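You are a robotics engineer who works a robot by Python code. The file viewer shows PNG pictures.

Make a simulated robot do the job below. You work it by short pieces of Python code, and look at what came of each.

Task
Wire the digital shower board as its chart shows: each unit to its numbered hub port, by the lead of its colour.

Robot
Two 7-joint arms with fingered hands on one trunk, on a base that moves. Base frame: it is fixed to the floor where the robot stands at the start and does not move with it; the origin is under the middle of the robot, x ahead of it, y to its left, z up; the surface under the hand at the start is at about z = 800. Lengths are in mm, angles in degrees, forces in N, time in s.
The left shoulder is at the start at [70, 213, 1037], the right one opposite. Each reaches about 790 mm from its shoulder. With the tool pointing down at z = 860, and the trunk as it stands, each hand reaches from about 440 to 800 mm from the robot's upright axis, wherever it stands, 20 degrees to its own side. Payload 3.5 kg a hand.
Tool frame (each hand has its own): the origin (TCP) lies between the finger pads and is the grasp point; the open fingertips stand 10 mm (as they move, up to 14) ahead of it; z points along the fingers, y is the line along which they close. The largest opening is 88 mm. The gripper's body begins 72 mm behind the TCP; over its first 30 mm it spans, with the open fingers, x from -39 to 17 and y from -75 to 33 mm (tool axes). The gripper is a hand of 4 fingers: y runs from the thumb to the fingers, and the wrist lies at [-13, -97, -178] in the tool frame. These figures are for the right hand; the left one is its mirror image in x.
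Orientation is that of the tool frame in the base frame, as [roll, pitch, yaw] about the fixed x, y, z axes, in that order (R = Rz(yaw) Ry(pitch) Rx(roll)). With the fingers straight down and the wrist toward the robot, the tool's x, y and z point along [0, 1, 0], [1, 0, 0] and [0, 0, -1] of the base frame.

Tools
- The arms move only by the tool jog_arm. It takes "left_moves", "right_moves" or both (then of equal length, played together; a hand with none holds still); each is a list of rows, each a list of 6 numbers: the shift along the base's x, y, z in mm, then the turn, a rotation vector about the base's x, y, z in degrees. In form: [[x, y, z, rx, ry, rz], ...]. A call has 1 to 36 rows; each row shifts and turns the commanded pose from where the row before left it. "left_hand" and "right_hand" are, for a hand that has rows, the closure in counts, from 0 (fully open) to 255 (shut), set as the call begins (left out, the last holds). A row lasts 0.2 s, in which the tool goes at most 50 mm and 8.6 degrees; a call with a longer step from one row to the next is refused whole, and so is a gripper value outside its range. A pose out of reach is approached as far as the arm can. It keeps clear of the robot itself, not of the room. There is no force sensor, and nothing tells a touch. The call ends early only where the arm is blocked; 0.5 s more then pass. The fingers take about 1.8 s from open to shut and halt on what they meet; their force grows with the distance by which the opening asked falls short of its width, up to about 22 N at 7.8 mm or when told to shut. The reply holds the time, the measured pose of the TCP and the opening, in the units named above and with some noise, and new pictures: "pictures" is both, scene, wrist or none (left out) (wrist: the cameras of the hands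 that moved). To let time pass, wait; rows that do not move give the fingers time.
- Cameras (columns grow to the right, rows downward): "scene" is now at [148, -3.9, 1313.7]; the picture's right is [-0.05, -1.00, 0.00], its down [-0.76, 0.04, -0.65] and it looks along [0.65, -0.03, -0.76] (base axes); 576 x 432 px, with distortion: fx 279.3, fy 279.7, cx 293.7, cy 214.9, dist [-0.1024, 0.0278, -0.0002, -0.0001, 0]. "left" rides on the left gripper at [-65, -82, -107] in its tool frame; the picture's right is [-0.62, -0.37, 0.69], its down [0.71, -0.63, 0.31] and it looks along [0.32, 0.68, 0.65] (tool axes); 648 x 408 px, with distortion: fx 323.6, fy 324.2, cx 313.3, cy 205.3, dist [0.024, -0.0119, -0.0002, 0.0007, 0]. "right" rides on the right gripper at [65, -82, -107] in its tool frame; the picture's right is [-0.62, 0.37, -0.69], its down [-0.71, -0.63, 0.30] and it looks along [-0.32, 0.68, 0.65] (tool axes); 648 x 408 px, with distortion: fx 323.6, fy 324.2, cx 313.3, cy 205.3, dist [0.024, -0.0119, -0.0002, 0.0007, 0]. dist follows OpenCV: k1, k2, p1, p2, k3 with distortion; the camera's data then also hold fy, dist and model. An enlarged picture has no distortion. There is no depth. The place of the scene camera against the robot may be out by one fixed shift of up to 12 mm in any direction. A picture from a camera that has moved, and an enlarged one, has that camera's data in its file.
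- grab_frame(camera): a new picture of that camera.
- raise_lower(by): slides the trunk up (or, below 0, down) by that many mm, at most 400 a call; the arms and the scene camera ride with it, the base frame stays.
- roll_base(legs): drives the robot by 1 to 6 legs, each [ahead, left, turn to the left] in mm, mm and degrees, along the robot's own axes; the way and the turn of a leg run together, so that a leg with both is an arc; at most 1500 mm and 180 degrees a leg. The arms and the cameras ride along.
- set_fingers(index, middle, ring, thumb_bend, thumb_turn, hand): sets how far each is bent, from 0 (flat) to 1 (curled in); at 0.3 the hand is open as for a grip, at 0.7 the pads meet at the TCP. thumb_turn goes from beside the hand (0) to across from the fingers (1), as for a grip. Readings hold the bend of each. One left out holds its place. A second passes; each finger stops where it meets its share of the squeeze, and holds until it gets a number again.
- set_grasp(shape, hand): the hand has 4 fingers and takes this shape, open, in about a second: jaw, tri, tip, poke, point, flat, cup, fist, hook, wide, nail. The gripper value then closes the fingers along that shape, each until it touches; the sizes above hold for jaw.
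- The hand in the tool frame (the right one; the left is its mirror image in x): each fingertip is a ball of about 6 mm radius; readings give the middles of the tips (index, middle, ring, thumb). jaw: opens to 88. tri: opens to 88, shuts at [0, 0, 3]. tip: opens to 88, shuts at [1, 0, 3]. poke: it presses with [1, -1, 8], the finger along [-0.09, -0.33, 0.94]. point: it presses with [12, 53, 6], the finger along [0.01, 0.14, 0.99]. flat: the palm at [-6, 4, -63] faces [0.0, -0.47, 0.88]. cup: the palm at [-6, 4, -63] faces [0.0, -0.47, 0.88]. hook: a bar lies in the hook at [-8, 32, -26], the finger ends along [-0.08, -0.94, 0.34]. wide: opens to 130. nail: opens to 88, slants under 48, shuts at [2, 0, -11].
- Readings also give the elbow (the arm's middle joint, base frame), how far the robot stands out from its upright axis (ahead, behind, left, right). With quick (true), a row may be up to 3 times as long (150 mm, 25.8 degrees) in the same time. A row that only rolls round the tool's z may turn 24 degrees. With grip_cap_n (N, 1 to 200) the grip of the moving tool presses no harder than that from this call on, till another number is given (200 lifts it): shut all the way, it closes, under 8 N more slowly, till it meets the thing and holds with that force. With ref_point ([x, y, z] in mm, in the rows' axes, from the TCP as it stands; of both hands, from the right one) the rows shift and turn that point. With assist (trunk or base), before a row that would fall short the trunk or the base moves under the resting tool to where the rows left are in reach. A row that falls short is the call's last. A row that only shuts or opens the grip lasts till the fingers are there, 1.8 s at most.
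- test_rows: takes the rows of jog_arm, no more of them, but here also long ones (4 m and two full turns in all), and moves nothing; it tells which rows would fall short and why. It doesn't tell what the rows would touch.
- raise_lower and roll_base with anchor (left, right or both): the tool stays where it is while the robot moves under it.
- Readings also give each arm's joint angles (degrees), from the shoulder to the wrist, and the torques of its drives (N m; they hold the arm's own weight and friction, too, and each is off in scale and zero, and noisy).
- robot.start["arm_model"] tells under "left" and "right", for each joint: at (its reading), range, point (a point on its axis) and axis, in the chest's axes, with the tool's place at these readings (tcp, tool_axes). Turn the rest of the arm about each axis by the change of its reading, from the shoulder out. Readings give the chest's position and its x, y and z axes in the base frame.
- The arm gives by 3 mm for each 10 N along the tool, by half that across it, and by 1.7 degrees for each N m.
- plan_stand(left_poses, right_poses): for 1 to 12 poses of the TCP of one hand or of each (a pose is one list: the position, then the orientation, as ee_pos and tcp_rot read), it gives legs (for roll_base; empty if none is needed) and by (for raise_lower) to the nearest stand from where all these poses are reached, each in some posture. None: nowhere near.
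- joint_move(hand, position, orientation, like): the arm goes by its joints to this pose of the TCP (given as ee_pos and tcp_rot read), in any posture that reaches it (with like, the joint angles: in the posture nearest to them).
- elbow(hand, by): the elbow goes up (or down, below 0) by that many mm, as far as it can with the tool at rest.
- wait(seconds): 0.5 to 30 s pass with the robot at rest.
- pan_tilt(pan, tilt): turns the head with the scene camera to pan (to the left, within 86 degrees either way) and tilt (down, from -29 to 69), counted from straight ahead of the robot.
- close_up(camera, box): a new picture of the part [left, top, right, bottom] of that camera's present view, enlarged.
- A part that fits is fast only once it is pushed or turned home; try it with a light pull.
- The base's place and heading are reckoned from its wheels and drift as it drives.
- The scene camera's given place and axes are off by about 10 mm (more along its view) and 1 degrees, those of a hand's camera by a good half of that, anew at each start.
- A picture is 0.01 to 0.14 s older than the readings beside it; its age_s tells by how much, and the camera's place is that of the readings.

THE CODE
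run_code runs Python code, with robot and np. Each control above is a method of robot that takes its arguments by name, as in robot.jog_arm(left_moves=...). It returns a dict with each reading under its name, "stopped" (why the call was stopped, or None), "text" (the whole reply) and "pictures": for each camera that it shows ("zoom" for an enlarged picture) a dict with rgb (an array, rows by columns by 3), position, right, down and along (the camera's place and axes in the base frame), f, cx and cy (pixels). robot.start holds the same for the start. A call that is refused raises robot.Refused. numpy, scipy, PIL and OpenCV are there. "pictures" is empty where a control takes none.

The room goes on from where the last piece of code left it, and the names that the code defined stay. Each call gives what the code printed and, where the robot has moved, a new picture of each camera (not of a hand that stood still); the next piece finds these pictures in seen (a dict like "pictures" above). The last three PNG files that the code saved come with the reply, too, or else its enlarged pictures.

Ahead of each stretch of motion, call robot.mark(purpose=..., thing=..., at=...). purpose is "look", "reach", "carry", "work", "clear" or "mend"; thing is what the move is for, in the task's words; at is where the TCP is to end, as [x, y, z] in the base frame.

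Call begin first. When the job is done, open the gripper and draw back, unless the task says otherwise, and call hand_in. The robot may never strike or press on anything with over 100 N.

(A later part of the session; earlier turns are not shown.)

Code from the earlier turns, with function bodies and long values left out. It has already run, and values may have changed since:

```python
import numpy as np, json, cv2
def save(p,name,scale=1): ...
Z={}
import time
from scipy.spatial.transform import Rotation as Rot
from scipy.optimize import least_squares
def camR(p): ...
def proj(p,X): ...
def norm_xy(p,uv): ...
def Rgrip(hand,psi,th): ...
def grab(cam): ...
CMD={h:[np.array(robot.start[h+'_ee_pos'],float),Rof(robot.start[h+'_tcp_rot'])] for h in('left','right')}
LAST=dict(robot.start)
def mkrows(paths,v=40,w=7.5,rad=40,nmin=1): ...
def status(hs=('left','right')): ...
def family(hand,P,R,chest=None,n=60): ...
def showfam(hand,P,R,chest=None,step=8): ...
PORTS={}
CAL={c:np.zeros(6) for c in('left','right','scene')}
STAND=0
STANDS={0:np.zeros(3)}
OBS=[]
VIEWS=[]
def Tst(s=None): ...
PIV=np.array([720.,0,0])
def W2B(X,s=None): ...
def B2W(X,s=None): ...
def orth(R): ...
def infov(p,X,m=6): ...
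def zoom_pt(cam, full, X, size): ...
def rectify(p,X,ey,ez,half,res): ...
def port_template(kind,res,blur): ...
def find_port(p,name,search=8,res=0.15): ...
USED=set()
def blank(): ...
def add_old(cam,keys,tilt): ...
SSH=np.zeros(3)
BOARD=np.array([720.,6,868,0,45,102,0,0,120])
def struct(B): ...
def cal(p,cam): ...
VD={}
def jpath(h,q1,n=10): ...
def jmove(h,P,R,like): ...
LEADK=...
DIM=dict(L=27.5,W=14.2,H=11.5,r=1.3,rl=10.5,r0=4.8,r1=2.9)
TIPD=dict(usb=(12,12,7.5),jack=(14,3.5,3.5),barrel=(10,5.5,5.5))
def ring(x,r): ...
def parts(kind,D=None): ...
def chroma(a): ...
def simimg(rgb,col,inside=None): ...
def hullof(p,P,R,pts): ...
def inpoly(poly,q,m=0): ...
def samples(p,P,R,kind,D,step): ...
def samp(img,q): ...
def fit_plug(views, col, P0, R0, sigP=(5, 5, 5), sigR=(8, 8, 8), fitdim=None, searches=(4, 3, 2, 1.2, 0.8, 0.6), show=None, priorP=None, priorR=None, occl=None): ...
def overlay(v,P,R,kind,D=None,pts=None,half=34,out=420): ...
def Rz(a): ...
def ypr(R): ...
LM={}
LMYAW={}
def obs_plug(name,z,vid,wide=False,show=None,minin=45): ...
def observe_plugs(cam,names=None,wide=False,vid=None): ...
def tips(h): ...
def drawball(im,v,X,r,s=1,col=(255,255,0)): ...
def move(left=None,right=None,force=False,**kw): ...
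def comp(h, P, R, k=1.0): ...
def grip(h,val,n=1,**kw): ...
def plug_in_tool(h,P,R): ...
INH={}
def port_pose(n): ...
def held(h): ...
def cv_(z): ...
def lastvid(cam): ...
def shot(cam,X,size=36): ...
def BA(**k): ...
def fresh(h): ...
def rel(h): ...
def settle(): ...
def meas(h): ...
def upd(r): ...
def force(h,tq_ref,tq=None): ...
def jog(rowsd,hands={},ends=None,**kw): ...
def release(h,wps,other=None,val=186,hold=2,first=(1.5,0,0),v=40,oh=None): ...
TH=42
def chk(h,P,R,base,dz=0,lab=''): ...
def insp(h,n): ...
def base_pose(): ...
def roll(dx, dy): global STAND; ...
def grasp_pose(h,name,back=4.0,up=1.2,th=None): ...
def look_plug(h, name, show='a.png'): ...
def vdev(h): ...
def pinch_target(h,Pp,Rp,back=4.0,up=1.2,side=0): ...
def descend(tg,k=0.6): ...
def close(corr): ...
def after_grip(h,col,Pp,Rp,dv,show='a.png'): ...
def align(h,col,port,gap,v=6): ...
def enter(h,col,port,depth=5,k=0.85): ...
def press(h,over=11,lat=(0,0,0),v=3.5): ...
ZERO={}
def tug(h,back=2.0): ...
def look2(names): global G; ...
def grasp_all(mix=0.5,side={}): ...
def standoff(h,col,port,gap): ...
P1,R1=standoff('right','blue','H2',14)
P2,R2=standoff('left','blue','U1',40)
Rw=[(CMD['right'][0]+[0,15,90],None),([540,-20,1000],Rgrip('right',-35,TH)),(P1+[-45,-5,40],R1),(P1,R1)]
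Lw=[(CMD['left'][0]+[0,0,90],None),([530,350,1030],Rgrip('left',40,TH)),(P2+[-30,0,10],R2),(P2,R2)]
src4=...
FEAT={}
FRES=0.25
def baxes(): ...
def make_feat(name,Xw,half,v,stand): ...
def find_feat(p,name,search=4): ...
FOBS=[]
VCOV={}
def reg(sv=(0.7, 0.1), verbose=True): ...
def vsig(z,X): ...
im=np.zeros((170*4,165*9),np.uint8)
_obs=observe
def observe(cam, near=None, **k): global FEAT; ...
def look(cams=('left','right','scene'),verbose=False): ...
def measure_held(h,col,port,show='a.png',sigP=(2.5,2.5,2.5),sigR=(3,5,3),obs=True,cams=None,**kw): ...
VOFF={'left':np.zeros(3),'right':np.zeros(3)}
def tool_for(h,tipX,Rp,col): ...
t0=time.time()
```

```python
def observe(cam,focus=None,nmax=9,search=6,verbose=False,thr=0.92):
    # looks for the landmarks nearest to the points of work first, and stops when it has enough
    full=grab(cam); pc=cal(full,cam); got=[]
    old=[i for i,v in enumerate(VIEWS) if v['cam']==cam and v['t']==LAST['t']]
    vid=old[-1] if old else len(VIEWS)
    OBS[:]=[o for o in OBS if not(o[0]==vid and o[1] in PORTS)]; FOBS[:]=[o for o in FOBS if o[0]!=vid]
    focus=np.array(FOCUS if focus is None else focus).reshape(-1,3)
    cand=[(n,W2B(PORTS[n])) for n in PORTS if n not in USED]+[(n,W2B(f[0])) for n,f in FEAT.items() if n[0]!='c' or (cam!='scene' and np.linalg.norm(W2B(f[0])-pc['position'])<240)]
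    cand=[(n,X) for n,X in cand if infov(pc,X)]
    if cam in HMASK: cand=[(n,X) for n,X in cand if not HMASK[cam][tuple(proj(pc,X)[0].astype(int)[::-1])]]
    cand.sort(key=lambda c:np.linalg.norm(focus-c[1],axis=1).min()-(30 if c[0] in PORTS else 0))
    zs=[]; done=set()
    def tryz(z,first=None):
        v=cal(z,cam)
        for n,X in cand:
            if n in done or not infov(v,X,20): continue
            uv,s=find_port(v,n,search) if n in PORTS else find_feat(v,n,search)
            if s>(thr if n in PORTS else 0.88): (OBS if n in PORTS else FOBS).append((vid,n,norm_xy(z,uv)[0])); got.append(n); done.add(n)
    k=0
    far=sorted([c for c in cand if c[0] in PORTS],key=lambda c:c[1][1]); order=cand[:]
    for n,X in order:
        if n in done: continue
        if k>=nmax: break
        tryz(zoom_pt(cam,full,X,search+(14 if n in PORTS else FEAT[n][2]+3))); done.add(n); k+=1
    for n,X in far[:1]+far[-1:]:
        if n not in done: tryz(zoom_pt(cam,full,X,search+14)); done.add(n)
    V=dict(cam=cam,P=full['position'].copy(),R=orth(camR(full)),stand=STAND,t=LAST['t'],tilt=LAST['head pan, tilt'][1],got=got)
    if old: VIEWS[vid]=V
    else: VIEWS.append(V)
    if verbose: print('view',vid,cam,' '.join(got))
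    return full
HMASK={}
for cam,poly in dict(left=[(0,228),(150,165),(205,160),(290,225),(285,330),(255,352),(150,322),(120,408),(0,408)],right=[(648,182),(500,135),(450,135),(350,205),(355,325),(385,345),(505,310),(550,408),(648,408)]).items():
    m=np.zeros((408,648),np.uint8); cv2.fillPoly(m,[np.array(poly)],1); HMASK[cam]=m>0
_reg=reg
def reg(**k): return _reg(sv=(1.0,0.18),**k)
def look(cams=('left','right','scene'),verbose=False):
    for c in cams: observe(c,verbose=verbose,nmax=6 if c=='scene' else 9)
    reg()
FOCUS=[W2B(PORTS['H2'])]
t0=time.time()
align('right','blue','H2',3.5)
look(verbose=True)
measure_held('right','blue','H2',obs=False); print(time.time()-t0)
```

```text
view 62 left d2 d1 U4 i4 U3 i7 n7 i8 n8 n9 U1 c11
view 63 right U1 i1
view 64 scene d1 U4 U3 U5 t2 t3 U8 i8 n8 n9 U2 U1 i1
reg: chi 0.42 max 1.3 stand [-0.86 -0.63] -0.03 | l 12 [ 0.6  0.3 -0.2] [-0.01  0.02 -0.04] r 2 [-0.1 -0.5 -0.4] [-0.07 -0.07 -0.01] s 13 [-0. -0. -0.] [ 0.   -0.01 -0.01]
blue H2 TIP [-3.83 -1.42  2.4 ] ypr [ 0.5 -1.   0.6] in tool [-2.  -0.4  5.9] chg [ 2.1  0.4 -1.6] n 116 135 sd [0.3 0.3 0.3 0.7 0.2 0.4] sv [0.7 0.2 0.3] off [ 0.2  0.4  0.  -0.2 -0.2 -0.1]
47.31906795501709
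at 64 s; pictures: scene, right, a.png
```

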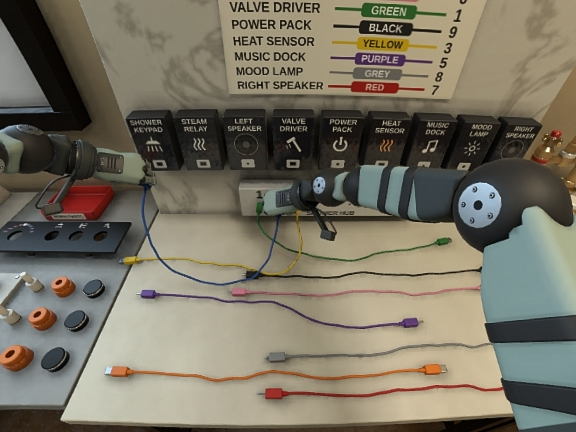

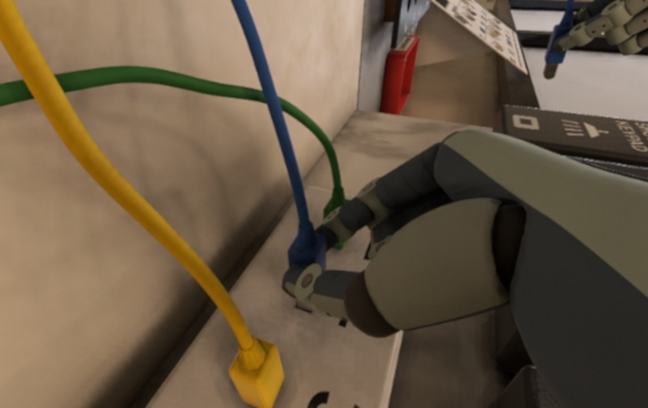

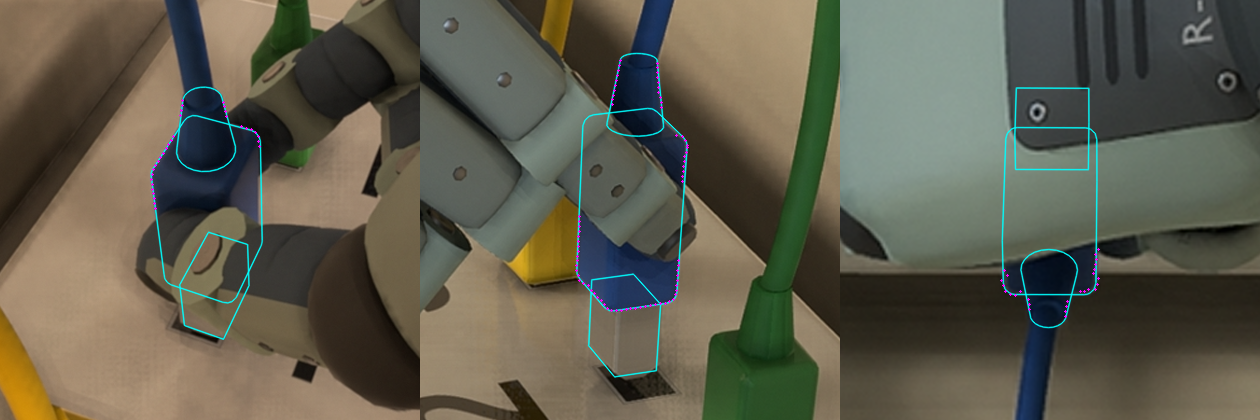

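```python
robot.mark(purpose='work',thing='blue lead, plug into hub port 2',at=[694,134,874])
def trim(h,col,port,gap=2.0,k=1.0,rot=0.7):
    X,Rp=port_pose(port); Pm,Rm=meas(h); p,Rt=INH[h]; Rpl=Rm@Rt
    Rgoal=Rot.from_rotvec(Rot.from_matrix(Rp@Rpl.T).as_rotvec()*rot).as_matrix()@Rpl
    P,R=comp(h,*tool_for(h,X-Rp[:,0]*gap,Rgoal,col)); P=CMD[h][0]+(P-CMD[h][0])*k
    print('trim',P-CMD[h][0]); return move(**{h:[(P,R)]},v=3,nmin=2,quiet=True)
trim('right','blue','H2')
e=measure_held('right','blue','H2')
```

```text
trim [ 1.87  1.62 -2.03]
reg: chi 0.46 max 1.3 stand [-0.92 -0.64] -0.01 | l 11 [ 0.5  0.2 -0.1] [-0.01  0.02 -0.03] r 2 [-0.1 -0.4 -0.4] [-0.06 -0.06 -0.02] s 14 [-0.1  0.   0. ] [-0.01 -0.01 -0.02]
blue H2 TIP [-1.68 -0.71  0.19] ypr [ 0.4 -0.4  0. ] in tool [-1.9 -0.2  5.9] chg [ 0.1  0.2 -0.1] n 125 137 sd [0.3 0.3 0.2 0.7 0.2 0.4] sv [0.7 0.2 0.3] off [ 0.2  0.6 -0.  -0.1 -0.2  0.1]
at 65 s; pictures: scene, a.png
```

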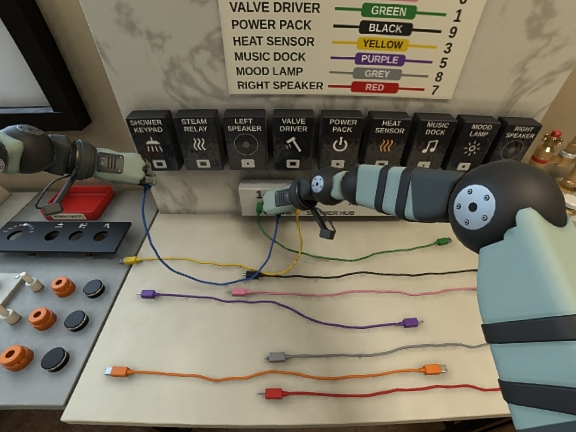

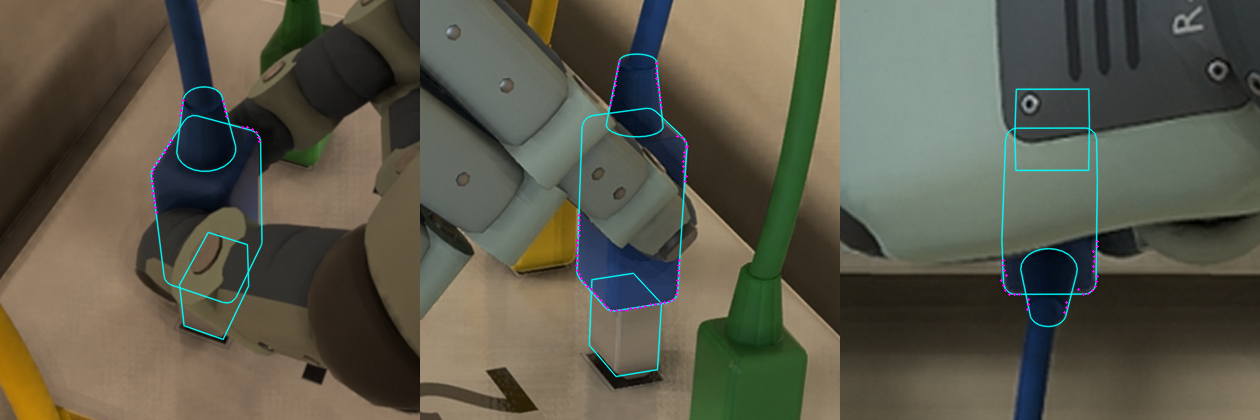

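```python
def plug_in(h,col,port,over=8.5,what=None,k=0.6):
    full=TIPD[LEADK[col]][0]
    enter(h,col,port,k=k); e=measure_held(h,col,port,show='a.png')
    if e[0]<1.5 or abs(e[1])>1.8 or abs(e[2])>1.8: print('NOT IN'); return False
    press(h,over=over); e=measure_held(h,col,port,show='b.png')
    if e[0]<full-0.7: print('NOT HOME'); return False
    robot.mark(purpose='work',thing='%s lead in %s: light pull'%(col,what or port),at=[float(x) for x in ZERO[h].round()])
    tug(h,1.5); e=measure_held(h,col,port,show='c.png')
    ok=e[0]>full-0.9; print('HOLDS' if ok else 'CAME OUT'); return ok
ok=plug_in('right','blue','H2',what='hub port 2')
```

```text
force [3.63 0.32 0.35] err [-2.    1.75 -2.21]
reg: chi 0.51 max 1.7 stand [-0.81 -0.3 ] 0.02 | l 11 [ 0.5  0.5 -0.2] [-0.01  0.01 -0.01] r 2 [-0.1 -0.8  0.2] [ 0.08 -0.12 -0.04] s 15 [-0.1  0.   0. ] [-0.01 -0.    0.03]
blue H2 TIP [2.03 0.5  0.54] ypr [0.5 1.5 0.3] in tool [-2.  -1.4  4.6] chg [-0.1 -1.2 -1.3] n 128 141 sd [0.3 0.3 0.2 0.7 0.2 0.5] sv [0.7 0.2 0.3] off [ 0.3 -0.6  0.1 -0.2  0.  -0.2]
force [25.58  4.14 -2.84] err [-8.81  1.89 -1.69] [1.0, 8.9, 3.6] [3.9, -10.8, 1.6]
reg: chi 0.56 max 2.3 stand [-0.8 -0.1] 0.05 | l 12 [0.6 0.4 0.8] [ 0.03 -0.08  0.01] r 2 [ 0.  -0.4 -0. ] [ 0.01 -0.09 -0.03] s 15 [-0.1 -0.1  0.1] [ 0.   -0.    0.05]
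blue H2 TIP [8.1  0.02 0.52] ypr [-4.  -0.3  3. ] in tool [ 0.8 -0.   3.9] chg [ 2.8  1.3 -0.7] n 132 154 sd [0.3 0.2 0.2 0.7 0.2 0.4] sv [0.7 0.2 0.3] off [-0.3 -0.1  0.  -0.2 -0.2 -0.1]
NOT HOME
at 69 s; pictures: scene, right, a.png, b.png
```

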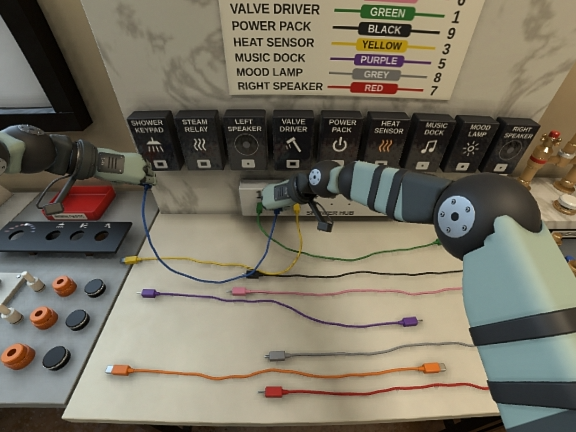

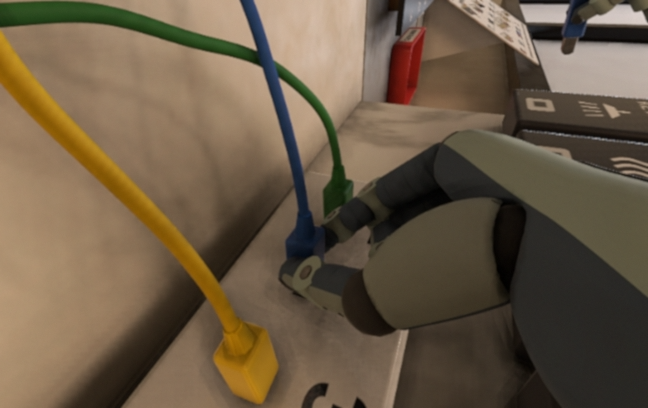

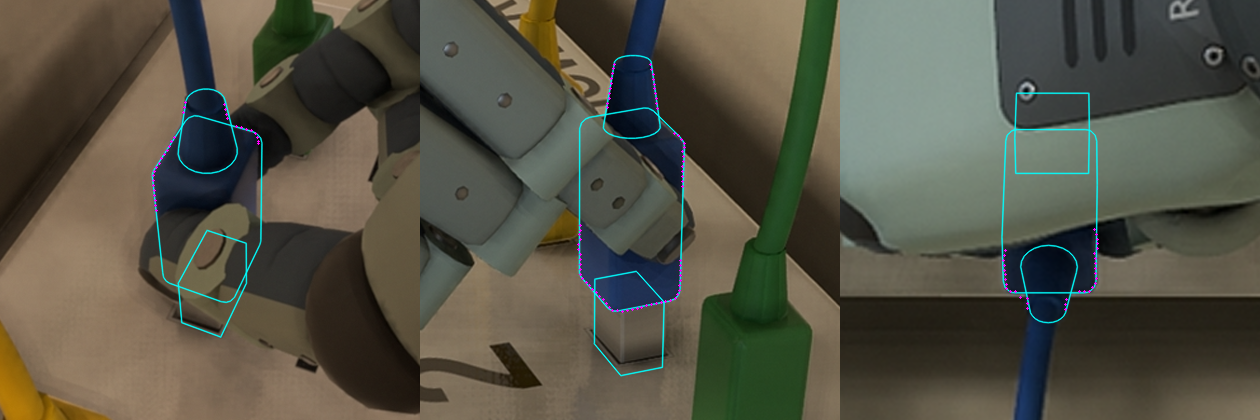

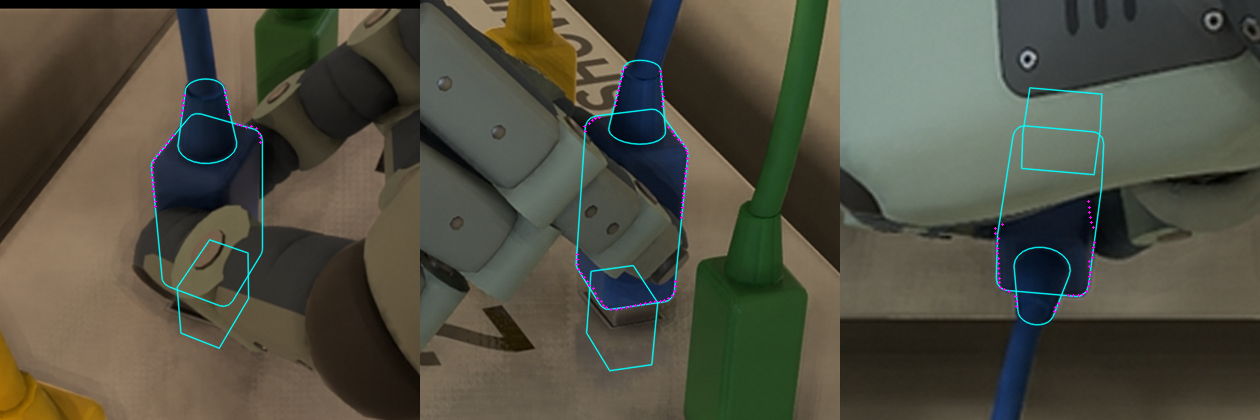

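```python
press('right',over=10.5,lat=np.array([0,-2.6,0.3]),v=2)
e=measure_held('right','blue','H2',show='b.png')
if e[0]>11.1:
    robot.mark(purpose='work',thing='blue lead in hub port 2: light pull',at=[694,134,874])
    ZERO['right']+=[0,1.3,0]; tug('right',1.5); e=measure_held('right','blue','H2',show='c.png')
```

```text
force [18.99  1.81 -0.74] err [-7.03  2.47 -1.11] [1.6, 9.6, 3.4] [3.1, -10.8, 0.9]
reg: chi 0.58 max 2.2 stand [-0.91  0.03] 0.07 | l 7 [1.2 0.2 0.9] [ 0.08 -0.1   0.04] r 2 [-0.1 -0.4 -0.4] [-0.07 -0.09 -0.  ] s 15 [-0.2 -0.1  0.1] [0.   0.01 0.07]
blue H2 TIP [12.08  0.29  0.39] ypr [0.6 0.  0.7] in tool [1.  0.4 4.3] chg [0.1 0.4 0.5] n 140 150 sd [0.3 0.3 0.2 0.7 0.2 0.4] sv [0.7 0.2 0.3] off [ 0.   0.3  0.  -0.2 -0.2 -0.1]
pull force [-4.21 -3.19  4.26] err [ 2.64  0.23 -2.26]
reg: chi 0.60 max 2.2 stand [-0.77  0.12] 0.06 | l 11 [-0.9  0.4 -0.4] [-0.06  0.06 -0.02] r 2 [-0.6 -0.5 -0.3] [-0.01 -0.09  0.08] s 15 [-0.1 -0.   0.1] [-0.01 -0.    0.06]
blue H2 TIP [12.    0.57  0.32] ypr [ 2.7  0.6 -0.7] in tool [-2.   0.6  5.1] chg [-3.   0.3  0.8] n 126 146 sd [0.3 0.3 0.2 0.7 0.2 0.5] sv [0.7 0.2 0.3] off [ 0.1  0.1  0.  -0.1 -0.1 -0.1]
at 73 s; pictures: scene, right, b.png, c.png
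```

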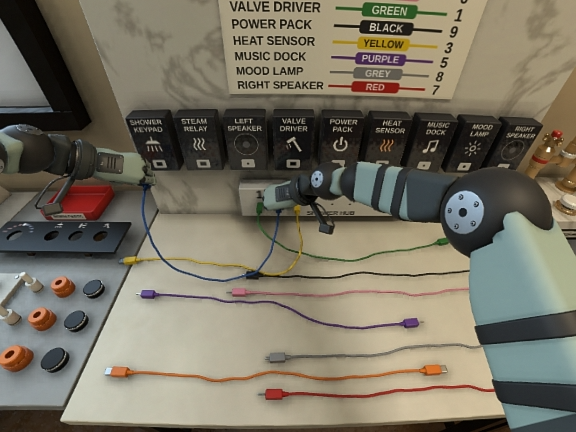

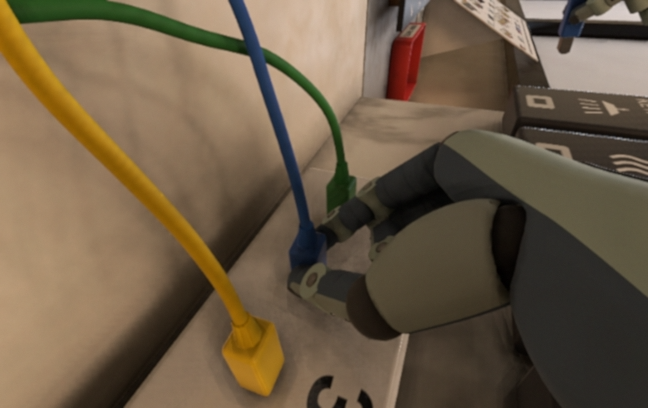

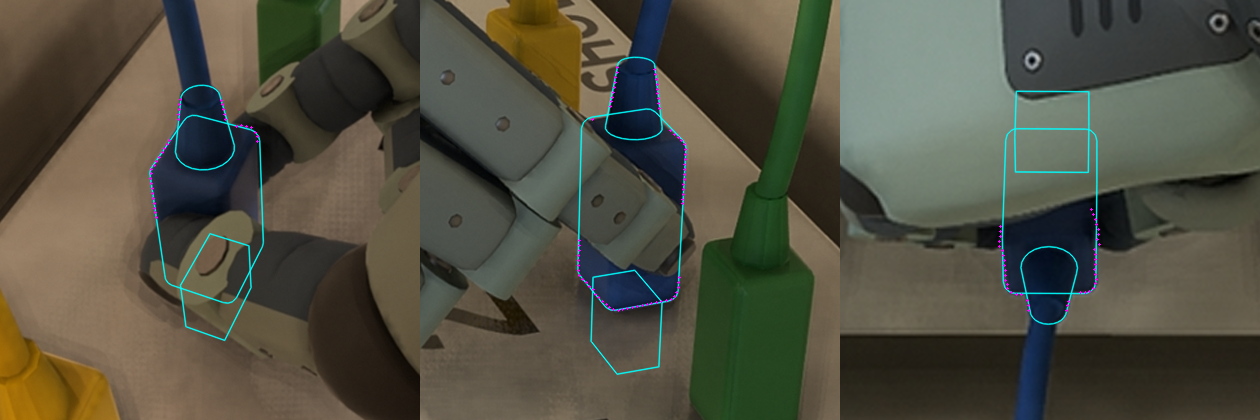

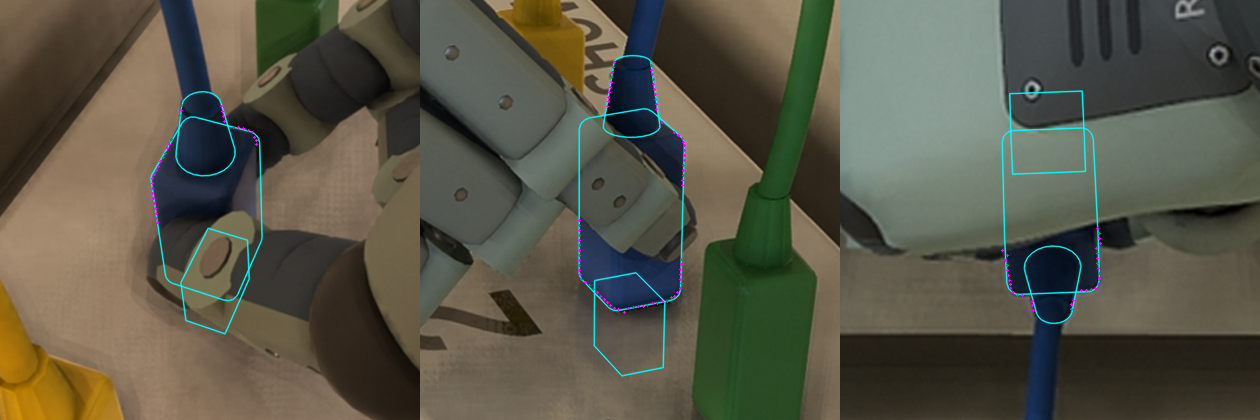

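```python
def plug_in(h,col,port,over=10,what=None,k=0.6,side=1.7):
    full=TIPD[LEADK[col]][0]; sg=1 if h=='left' else -1
    enter(h,col,port,k=k); e=measure_held(h,col,port,show='a.png')
    if e[0]<1.2 or abs(e[1])>1.8 or abs(e[2])>1.8: print('NOT IN'); return False
    X,Rp=port_pose(port); c=(held(h)[0]+VOFF[h]-X)@Rp
    lat=Rp@np.array([0,sg*side-0.6*c[1],0.3-0.6*c[2]])
    press(h,over=over,lat=lat); ZERO[h]-=Rp[:,1]*sg*side*0.8; e=measure_held(h,col,port,show='b.png')
    if e[0]<full-0.7: print('NOT HOME'); return False
    return check(h,col,port,what)
def check(h,col,port,what=None):
    robot.mark(purpose='work',thing='%s lead in %s: light pull'%(col,what or port),at=[float(x) for x in ZERO[h].round()])
    tug(h,1.2); e=measure_held(h,col,port,show='c.png')
    ok=e[0]>TIPD[LEADK[col]][0]-0.9; print('HOLDS' if ok else 'CAME OUT'); return ok
FOCUS=[W2B(PORTS['U1'])]
measure_held('left','blue','U1',obs=False,show=None)
robot.mark(purpose='carry',thing='blue lead, left plug to the shower keypad',at=[694,400,993])
r=release('right',[([600,30,1040],Rgrip('right',0,TH))],other=[comp('left',*standoff('left','blue','U1',6))]); USED.add('H2')
e=measure_held('left','blue','U1')
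```

```text
blue U1 TIP [-43.5    1.95   3.27] ypr [ 2.8 -5.9  3.1] in tool [ 1.5 -2.1  4.5] chg [-0.4 -1.  -1.1] n 112 121 sd [0.2 0.2 0.1 0.8 0.3 0.6] sv [0.2 0.3 0.3] off [ 0.5  0.2  1.  -0.   0.5 -0.1]
right P [ 598.64   29.67 1038.57] err [-1.36 -0.33 -1.43] rot err [0.26 0.33 0.39] open 24.9 q [155.2, 13.4, 15.4, 98.3, -19.1, -19.0, -89.5] elbow [237.7, -168.2, 1288.2]
left P [677.32 399.23 992.18] err [-1.07  0.34 -0.87] rot err [ 0.18  0.35 -0.15] open 11.9 q [123.9, 42.1, 46.7, 56.4, 20.3, -57.9, -137.0] elbow [293.0, 497.0, 1152.9]
t 74.9 base [20.7, 102.9, 0.2] chest [23.4, 104.2, 1037.2] stopped None
reg: chi 0.56 max 2.2 stand [-0.96  0.11] 0.04 | l 6 [-0.  -0.1  0.1] [-0.02 -0.13  0.11] r 10 [ 0.5 -0.7  0.1] [ 0.03 -0.03  0.  ] s 15 [ 0.   0.2 -0.2] [ 0.   -0.01  0.04]
blue U1 TIP [-5.49  0.25  0.33] ypr [-1.1 -0.9 -0.6] in tool [ 2.4 -2.1  5.3] chg [ 0.9 -0.   0.8] n 136 151 sd [0.2 0.2 0.2 0.7 0.2 0.4] sv [0.2 0.2 0.3] off [ 0.   0.   0.1 -0.1  0.1 -0.1]
at 75 s; pictures: scene, right, left, a.png
```

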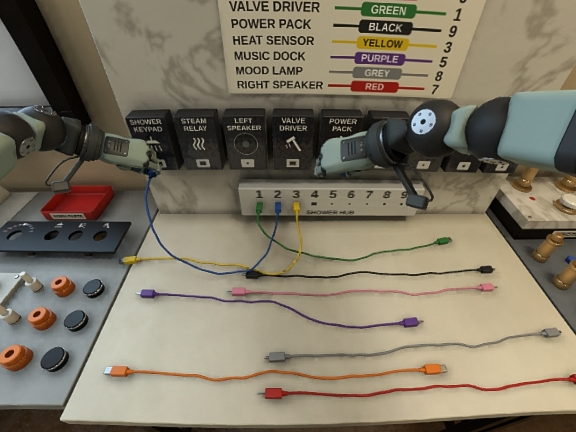

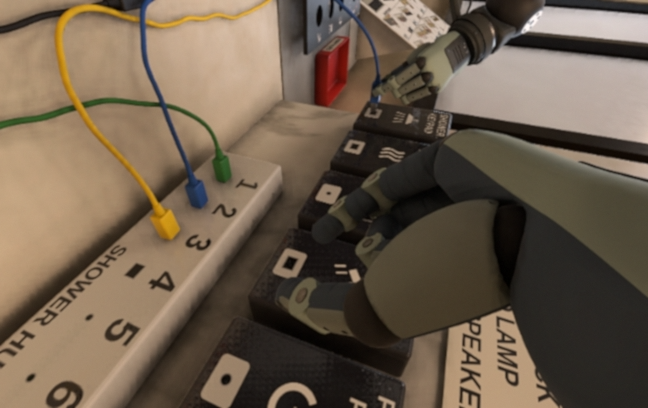

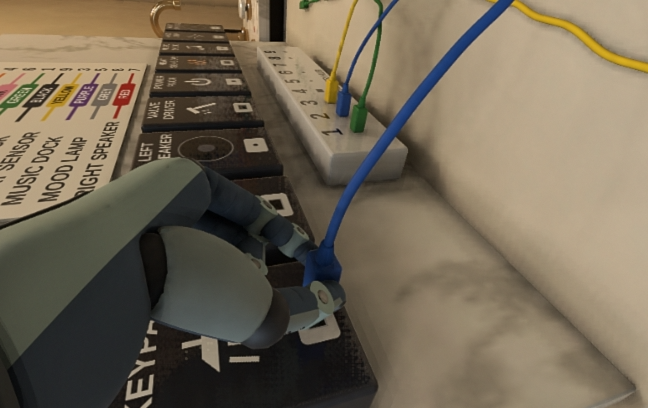

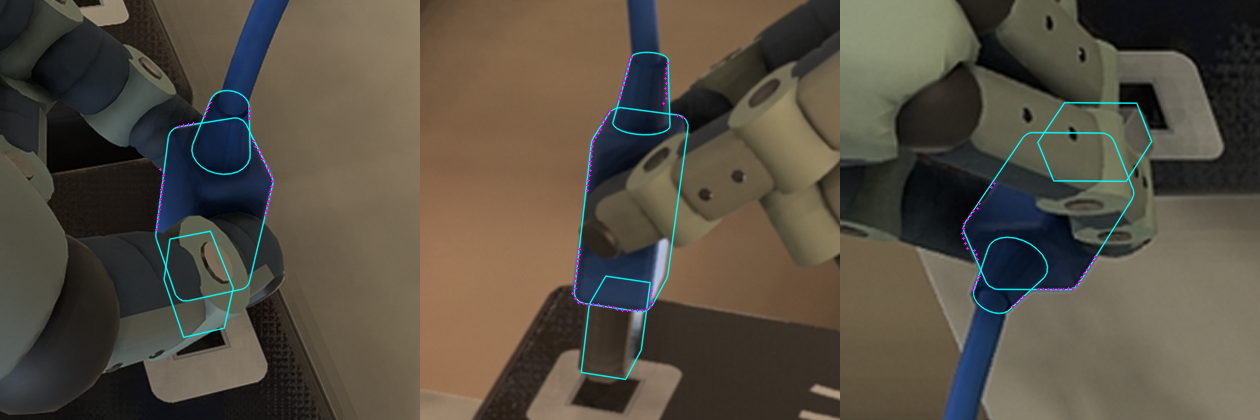

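```python
robot.mark(purpose='work',thing='blue lead, plug into the shower keypad',at=[694,400,993])
ok=plug_in('left','blue','U1',what='the shower keypad',over=11,side=1.2)
```

```text
force [ 3.47 -0.09  0.28] err [-1.97  0.13  0.52]
reg: chi 1.21 max 13.5 stand [-0.97  0.2 ] 0.03 | l 17 [-0.1 -0.4 -0.2] [-0.03  0.01  0.07] r 10 [ 0.3 -0.7  0.1] [ 0.03 -0.06 -0.01] s 15 [-0.2  0.4 -0. ] [-0.   -0.01  0.04]
blue U1 TIP [ 2.49 -0.07  0.39] ypr [ 1.5  0.  -0.4] in tool [ 0.9 -1.7  4.9] chg [-1.5  0.4 -0.3] n 129 159 sd [0.2 0.2 0.1 0.7 0.2 0.4] sv [0.2 0.2 0.3] off [-0.   0.  -0.  -0.2  0.  -0.1]
force [14.21  2.36  1.31] err [-7.82 -0.38  1.03] [-2.4, 10.1, 3.1] [-3.9, -10.1, -0.1]
reg: chi 1.99 max 20.8 stand [-0.93  0.21] 0.01 | l 26 [ 0.3 -0.2 -0.1] [ 0.04 -0.07 -0.  ] r 9 [ 0.2 -0.3 -0.7] [ 0.01  0.   -0.04] s 10 [-0.1  0.2 -0.1] [ 0.01 -0.01  0.04]
blue U1 TIP [11.95  0.56  0.46] ypr [ 1.9  0.  -1.8] in tool [-1.9 -0.7  3.9] chg [-2.8  0.9 -1. ] n 130 164 sd [0.2 0.2 0.2 0.8 0.2 0.5] sv [0.2 0.3 0.3] off [ 0.   0.   0.1 -0.2  0.1 -0.1]
pull force [-4.54  0.17  0.58] err [ 2.27  0.07 -0.69]
reg: chi 1.93 max 20.8 stand [-0.95  0.18] 0.01 | l 20 [-0.7 -0.1 -0. ] [-0.08  0.    0.01] r 9 [-0.2  0.6 -0.5] [ 0.    0.01 -0.03] s 10 [-0.3  0.3  0. ] [ 0.01 -0.03  0.03]
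blue U1 TIP [11.91  0.7   0.28] ypr [ 1.4 -0.8 -2.3] in tool [ 1.1 -1.6  4.7] chg [ 3.1 -0.9  0.8] n 138 164 sd [0.2 0.2 0.1 0.6 0.2 0.4] sv [0.2 0.3 0.3] off [-0.   0.1  0.1 -0.2  0.1  0.1]
HOLDS
at 79 s; pictures: scene, left, a.png, b.png, c.png
```

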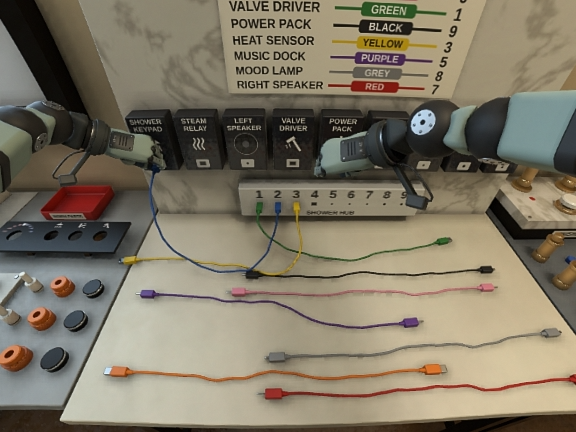

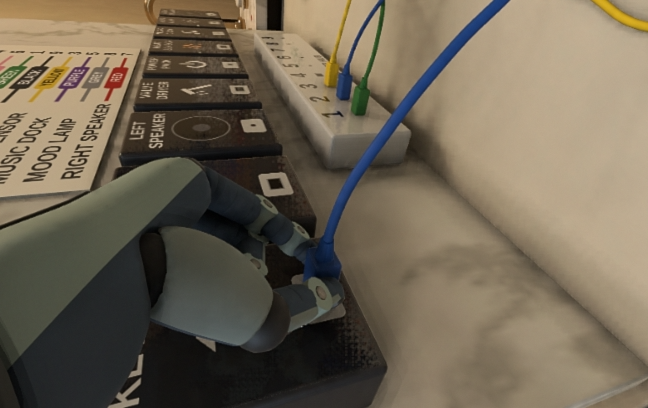

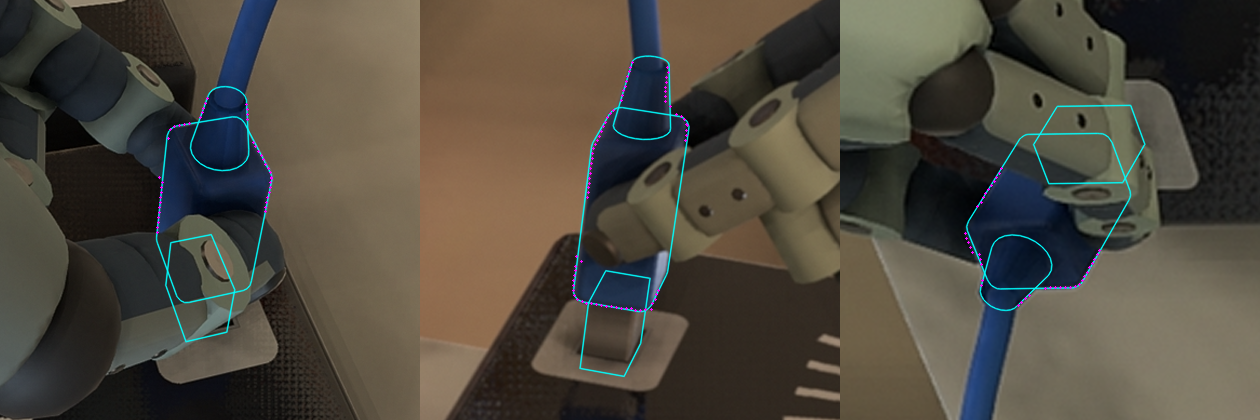

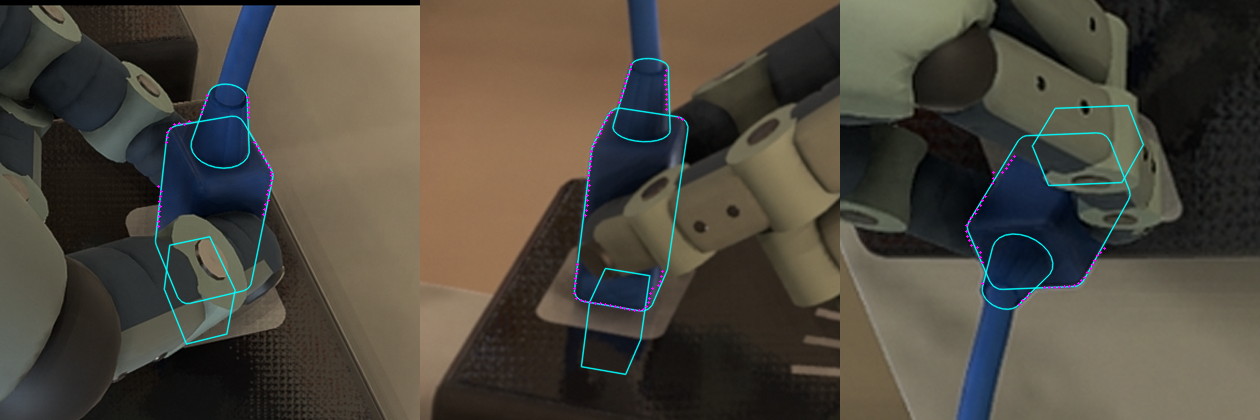

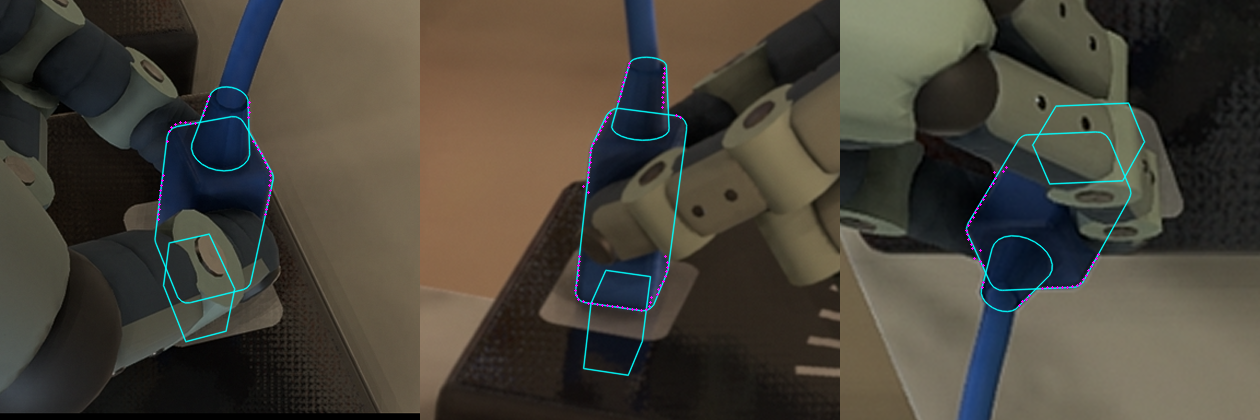

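```python
def locate(names,wide=False):
    # lying plugs, from the head camera
    out=[]
    for n in names:
        X=W2B(LM[n]); z=shot('scene',X,40); yw=np.degrees(STANDS[STAND][2])
        P,R,info=fit_plug([cv_(z)],n[:-1],X,Rz(LMYAW[n]+yw),sigP=(8,8,0.05),sigR=(0.5,0.5,10),searches=(9,6,4,2,1.2,0.8,0.6) if wide else (4,3,2,1.2,0.8,0.6))
        out.append(overlay(cv_(z),P,R,LEADK[n[:-1]],half=45,out=300))
        ok=info['inl']>50; print(n,'ok' if ok else 'NOT FOUND',info['inl'],'moved',(P-X)[:2],'yaw',ypr(R)[0].round(1))
        if ok: LM[n]=B2W(P); LMYAW[n]=ypr(R)[0]-yw
    save(np.concatenate(out,1),'c.png')
def look2(names):
    global G,FOCUS
    FOCUS=[W2B(LM[n]) for n in names.values()]
    look(list(names)+['scene']); G={}
    for h,n in names.items(): G[h]=(*look_plug(h,n,show='a.png' if h=='left' else 'b.png'),vdev(h),n)
def look_plug(h,name,show='a.png'):
    col=name[:-1]; X=W2B(LM[name]); yw=np.degrees(STANDS[STAND][2]); z=shot(h,X,36)
    P,R,info=fit_plug([cv_(z)],col,X,Rz(LMYAW[name]+yw),sigP=(0.8,0.8,0.4),sigR=(1,1,3),sigV=[.25],show=show)
    print(name,'d',P-X,'yaw',ypr(R),'n',info['inl'],info['n'],'off',info['off'].ravel()); return P,R
locate(['greenR','pinkL','pinkR'])
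PR_,RR_=grasp_pose('right','greenR')
robot.mark(purpose='reach',thing='green lead, right plug',at=[float(x) for x in PR_.round()])
r=release('left',[([600,390,1080],Rgrip('left',0,TH))],other=[(PR_+[-10,10,90],RR_),(PR_+[0,0,28],RR_)]); USED.add('U1')
look2({'right':'greenR'})
```

```text
greenR ok 106 moved [-0.03  0.03] yaw -77.4
pinkL ok 110 moved [-0.04 -0.11] yaw 90.5
pinkR ok 97 moved [-0.02  0.08] yaw -90.2
left P [ 598.21  388.63 1080.8 ] err [-1.79 -1.37  0.8 ] rot err [ 0.23  0.26 -0.29] open 23.4 q [150.4, 52.7, 43.0, 84.3, 33.5, -44.1, -136.5] elbow [204.2, 538.6, 1196.9]
right P [ 641.62 -283.14  837.58] err [-0.1  -0.55  0.14] rot err [ 0.43 -0.24  0.21] open 24.9 q [129.8, 12.2, 0.6, 93.6, 21.4, 17.6, -44.1] elbow [329.7, -171.8, 1201.1]
t 83.6 base [20.7, 102.9, 0.2] chest [23.2, 103.4, 1037.5] stopped None
reg: chi 1.84 max 20.8 stand [-0.87  0.12] 0.02 | r 0 [-0.  0. -0.] [ 0. -0.  0.] s 31 [ 0.1  0.4 -0.1] [-0.01 -0.01  0.02]
greenR d [ 0.79 -2.48  0.1 ] yaw [-76.68   0.78  -0.89] n 78 94 off [-0.01  0.18]
at 84 s; pictures: scene, right, left, c.png, b.png
```

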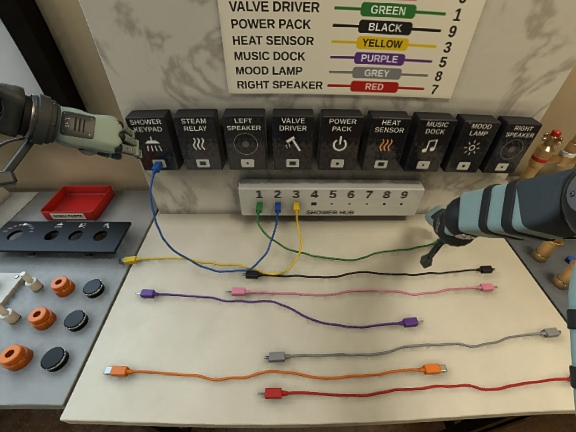

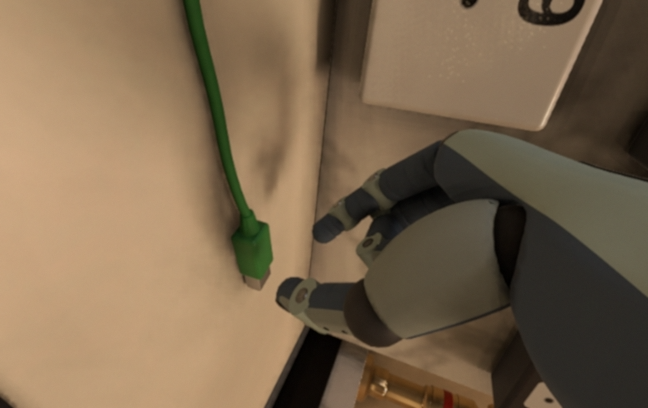

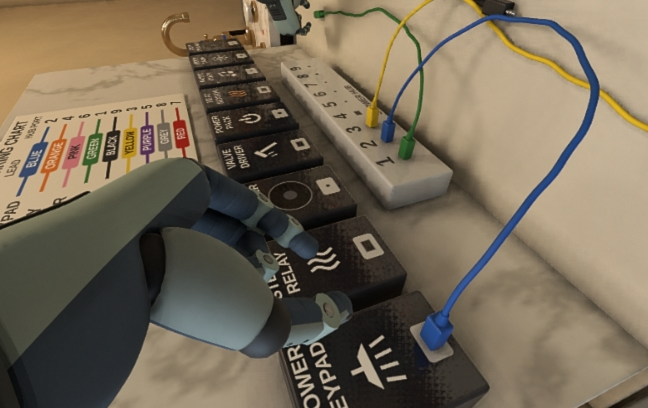

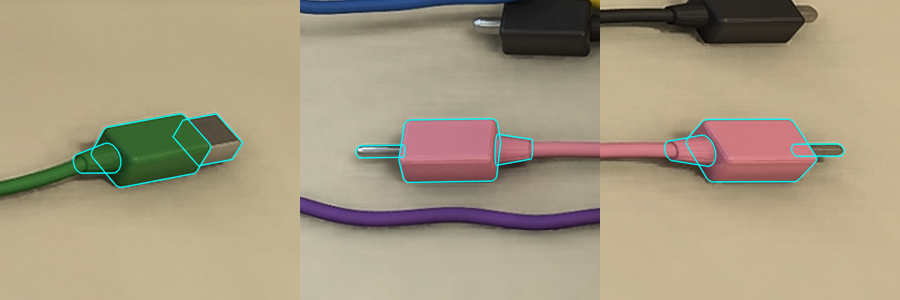

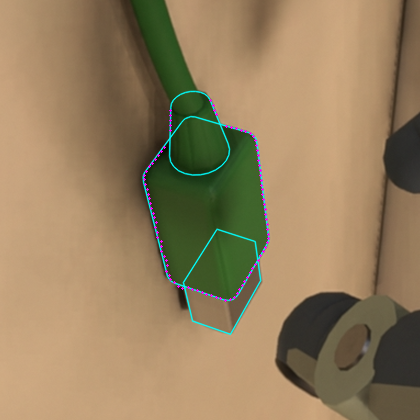

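```python
if grasp_all():
    VOFF['right']=np.zeros(3)
    P1,R1=standoff('right','green','U4',12)
    Rw=[(CMD['right'][0]+[-10,25,70],None),([575,-60,985],Rgrip('right',-25,TH)),(P1+[-45,-8,3],R1),(P1,R1)]
    robot.mark(purpose='carry',thing='green lead, right plug to the valve driver',at=[694,100,993])
    r=move(right=Rw,rad=25); FOCUS=[W2B(PORTS['U4'])]
    e=measure_held('right','green','U4',sigP=(3,3,3))
```

```text
right off target [-0.54  0.37 -0.32]
right closed 8.8 [0.9, 9.6, 3.1] [-0.4, -11.1, 1.8]
right in tool: before [-2.25  0.75  6.9 ] fit [-2.71  0.53  6.72] ypr [-77.33   0.14  -3.45] 43 44
right P [667.64  98.56 990.05] err [-1.28 -0.68 -2.41] rot err [0.15 0.24 0.36] open 8.8 q [136.6, 5.2, 21.1, 79.5, -19.8, -15.6, -85.7] elbow [312.6, -129.6, 1234.2]
t 90.7 base [20.7, 102.9, 0.2] chest [24.7, 103.8, 1037.2] stopped None
reg: chi 1.99 max 20.8 stand [-0.77 -0.18] 0.01 | l 17 [-1.   0.9  0.6] [-0.08 -0.05 -0.  ] r 10 [ 0.5 -0.3  0. ] [-0.11 -0.01 -0.12] s 13 [0.1 0.3 0.2] [-0.02  0.02  0.  ]
green U4 TIP [-12.7   -1.33  -1.4 ] ypr [ 0.  -1.8 -0.5] in tool [-3.  -0.2  6.7] chg [-0.3 -0.7 -0.1] n 124 154 sd [0.2 0.2 0.2 0.6 0.2 0.5] sv [0.2 0.2 0.3] off [ 0.  -0.   0.1 -0.1  0.1 -0.1]
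at 91 s; pictures: scene, right, b.png, a.png
```

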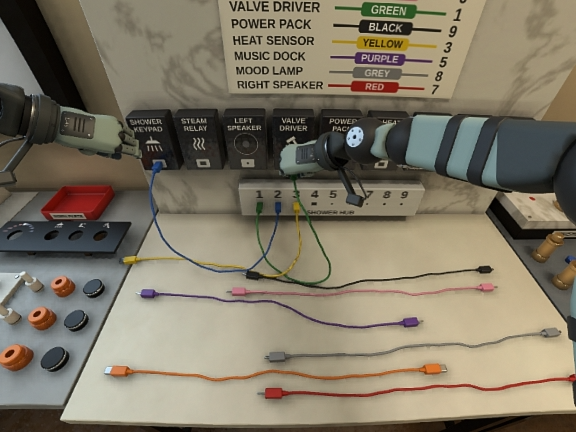

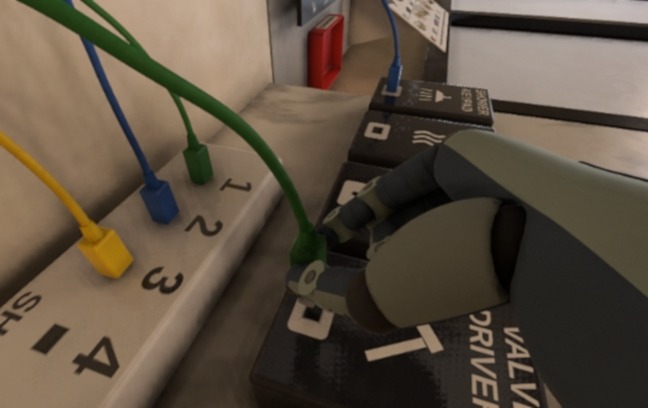

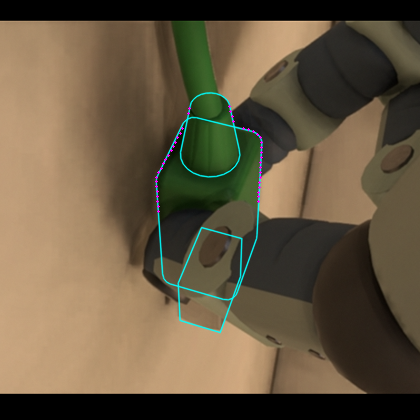

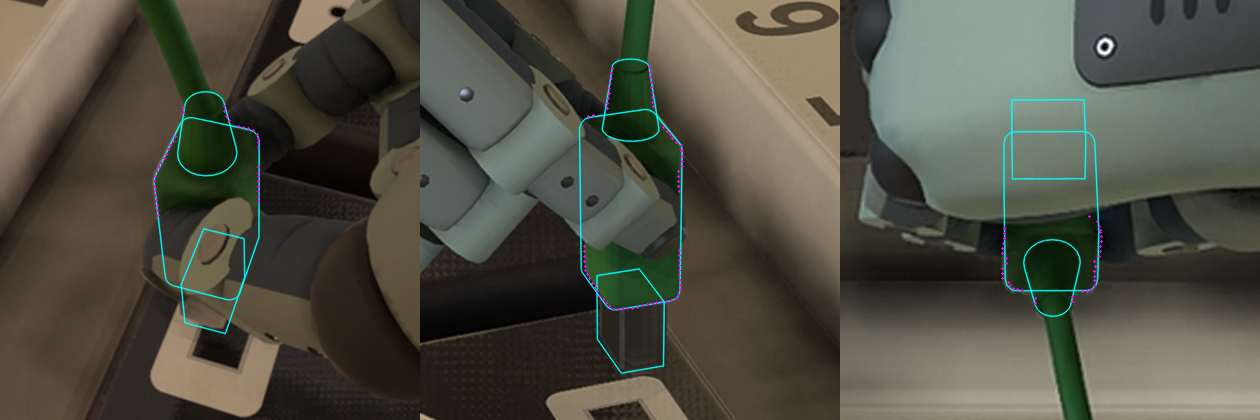

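```python
def plug_in(h,col,port,over=None,what=None,k=0.6,side=None):
    full=TIPD[LEADK[col]][0]; sg=1 if h=='left' else -1
    over=(10 if LEADK[col]=='usb' else 8) if over is None else over; side=(1.7 if h=='right' else 1.0) if side is None else side
    enter(h,col,port,k=k); e=measure_held(h,col,port,show='a.png')
    if e[0]<1.2 or abs(e[1])>1.8 or abs(e[2])>1.8: print('NOT IN'); return False
    X,Rp=port_pose(port); c=(held(h)[0]+VOFF[h]-X)@Rp
    lat=Rp@np.array([0,sg*side-0.6*c[1],0.3-0.6*c[2]])
    press(h,over=over,lat=lat); ZERO[h]-=Rp[:,1]*sg*side*0.8; e=measure_held(h,col,port,show='a.png')
    if e[0]<full-0.7: print('NOT HOME'); return False
    return check(h,col,port,what)
def check(h,col,port,what=None):
    robot.mark(purpose='work',thing='%s lead in %s: light pull'%(col,what or port),at=[float(x) for x in ZERO[h].round()])
    tug(h,1.2); e=measure_held(h,col,port,show='a.png')
    ok=e[0]>TIPD[LEADK[col]][0]-0.9; print('HOLDS' if ok else 'CAME OUT'); return ok
def centre(h,col,port,what,e):
    global FOCUS
    FOCUS=[W2B(PORTS[port])]
    robot.mark(purpose='work',thing='%s lead, plug into %s'%(col,what),at=[float(x) for x in (W2B(PORTS[port])+[-20,0,4]).round()])
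    if e[0]<-7: align(h,col,port,4.0); e=measure_held(h,col,port)
    for gap in (2.6,1.9):
        if max(abs(e[1]),abs(e[2]))<0.9: break
        trim(h,col,port,gap=min(gap,-e[0])); e=measure_held(h,col,port)
    return max(abs(e[1]),abs(e[2]))<1.1
def seat(h,col,port,what,e,**k):
    if not centre(h,col,port,what,e): print('NOT CENTRED'); return False
    return plug_in(h,col,port,what=what,**k)
ok=seat('right','green','U4','the valve driver',e)
```

```text
reg: chi 1.33 max 16.0 stand [-0.68 -0.5 ] -0.01 | l 16 [-0.8  0.8  0.7] [-0.07 -0.05 -0.02] r 9 [ 0.3 -0.6 -0.1] [-0.05  0.09 -0.03] s 14 [0.2 0.2 0.1] [-0.02  0.01 -0.02]
green U4 TIP [-4.43 -1.01  0.29] ypr [-1.9  0.7  0.8] in tool [-2.6  0.1  6.7] chg [0.4 0.3 0.1] n 119 162 sd [0.2 0.2 0.2 0.6 0.2 0.5] sv [0.2 0.2 0.3] off [ 0.  -0.1  0.  -0.1  0.1 -0.1]
trim [ 1.8   0.3  -0.55]
reg: chi 2.67 max 34.5 stand [-0.67 -0.56] -0.0 | l 16 [-0.8  0.6  0.7] [-0.07 -0.05 -0.01] r 11 [ 0.5 -1.3  1.9] [-0.05 -0.03 -0.08] s 14 [0.2 0.2 0.1] [-0.02  0.01 -0.02]
green U4 TIP [-2.13  0.28  0.38] ypr [-1.1 -0.   0.2] in tool [-2.9  0.1  6.5] chg [-0.3 -0.  -0.2] n 113 160 sd [0.2 0.2 0.2 0.6 0.2 0.5] sv [0.2 0.2 0.3] off [-0.  -0.1 -0.  -0.   0.1 -0.1]
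force [ 5.45  1.6  -0.06] err [-3.   -0.41 -0.6 ]
reg: chi 2.69 max 34.5 stand [-0.65 -0.49] 0.01 | l 16 [-0.1  0.1  0.2] [ 0.05 -0.07  0.03] r 9 [ 0.3 -0.5  0.1] [-0.14 -0.01 -0.11] s 14 [0.2 0.2 0.1] [-0.02  0.01 -0.02]
green U4 TIP [ 1.75 -0.87  0.65] ypr [-2.4  0.2  0.8] in tool [-1.9 -0.2  6.3] chg [ 1.  -0.3 -0.3] n 124 166 sd [0.2 0.2 0.1 0.6 0.2 0.5] sv [0.2 0.2 0.3] off [ 0.  -0.1  0.  -0.   0.2 -0.1]
force [27.46  4.21 -1.04] err [-10.54   1.57   0.78] [0.9, 9.6, 3.1] [4.1, -9.7, 1.7]
reg: chi 2.40 max 34.5 stand [-0.74 -0.47] 0.01 | l 17 [-0.3  0.4 -0.2] [-0.03 -0.03  0.02] r 7 [ 0.7 -0.5 -0.1] [-0.06  0.06 -0.03] s 15 [0.1 0.2 0.1] [-0.04  0.01  0.  ]
green U4 TIP [ 8.16 -0.82  0.64] ypr [-3.4  0.1  1.1] in tool [1.4 0.2 4.9] chg [ 3.3  0.4 -1.4] n 142 177 sd [0.2 0.2 0.2 0.6 0.2 0.4] sv [0.2 0.2 0.3] off [ 0.  -0.   0.  -0.1  0.  -0.1]
NOT HOME
at 96 s; pictures: scene, right, a.png
```

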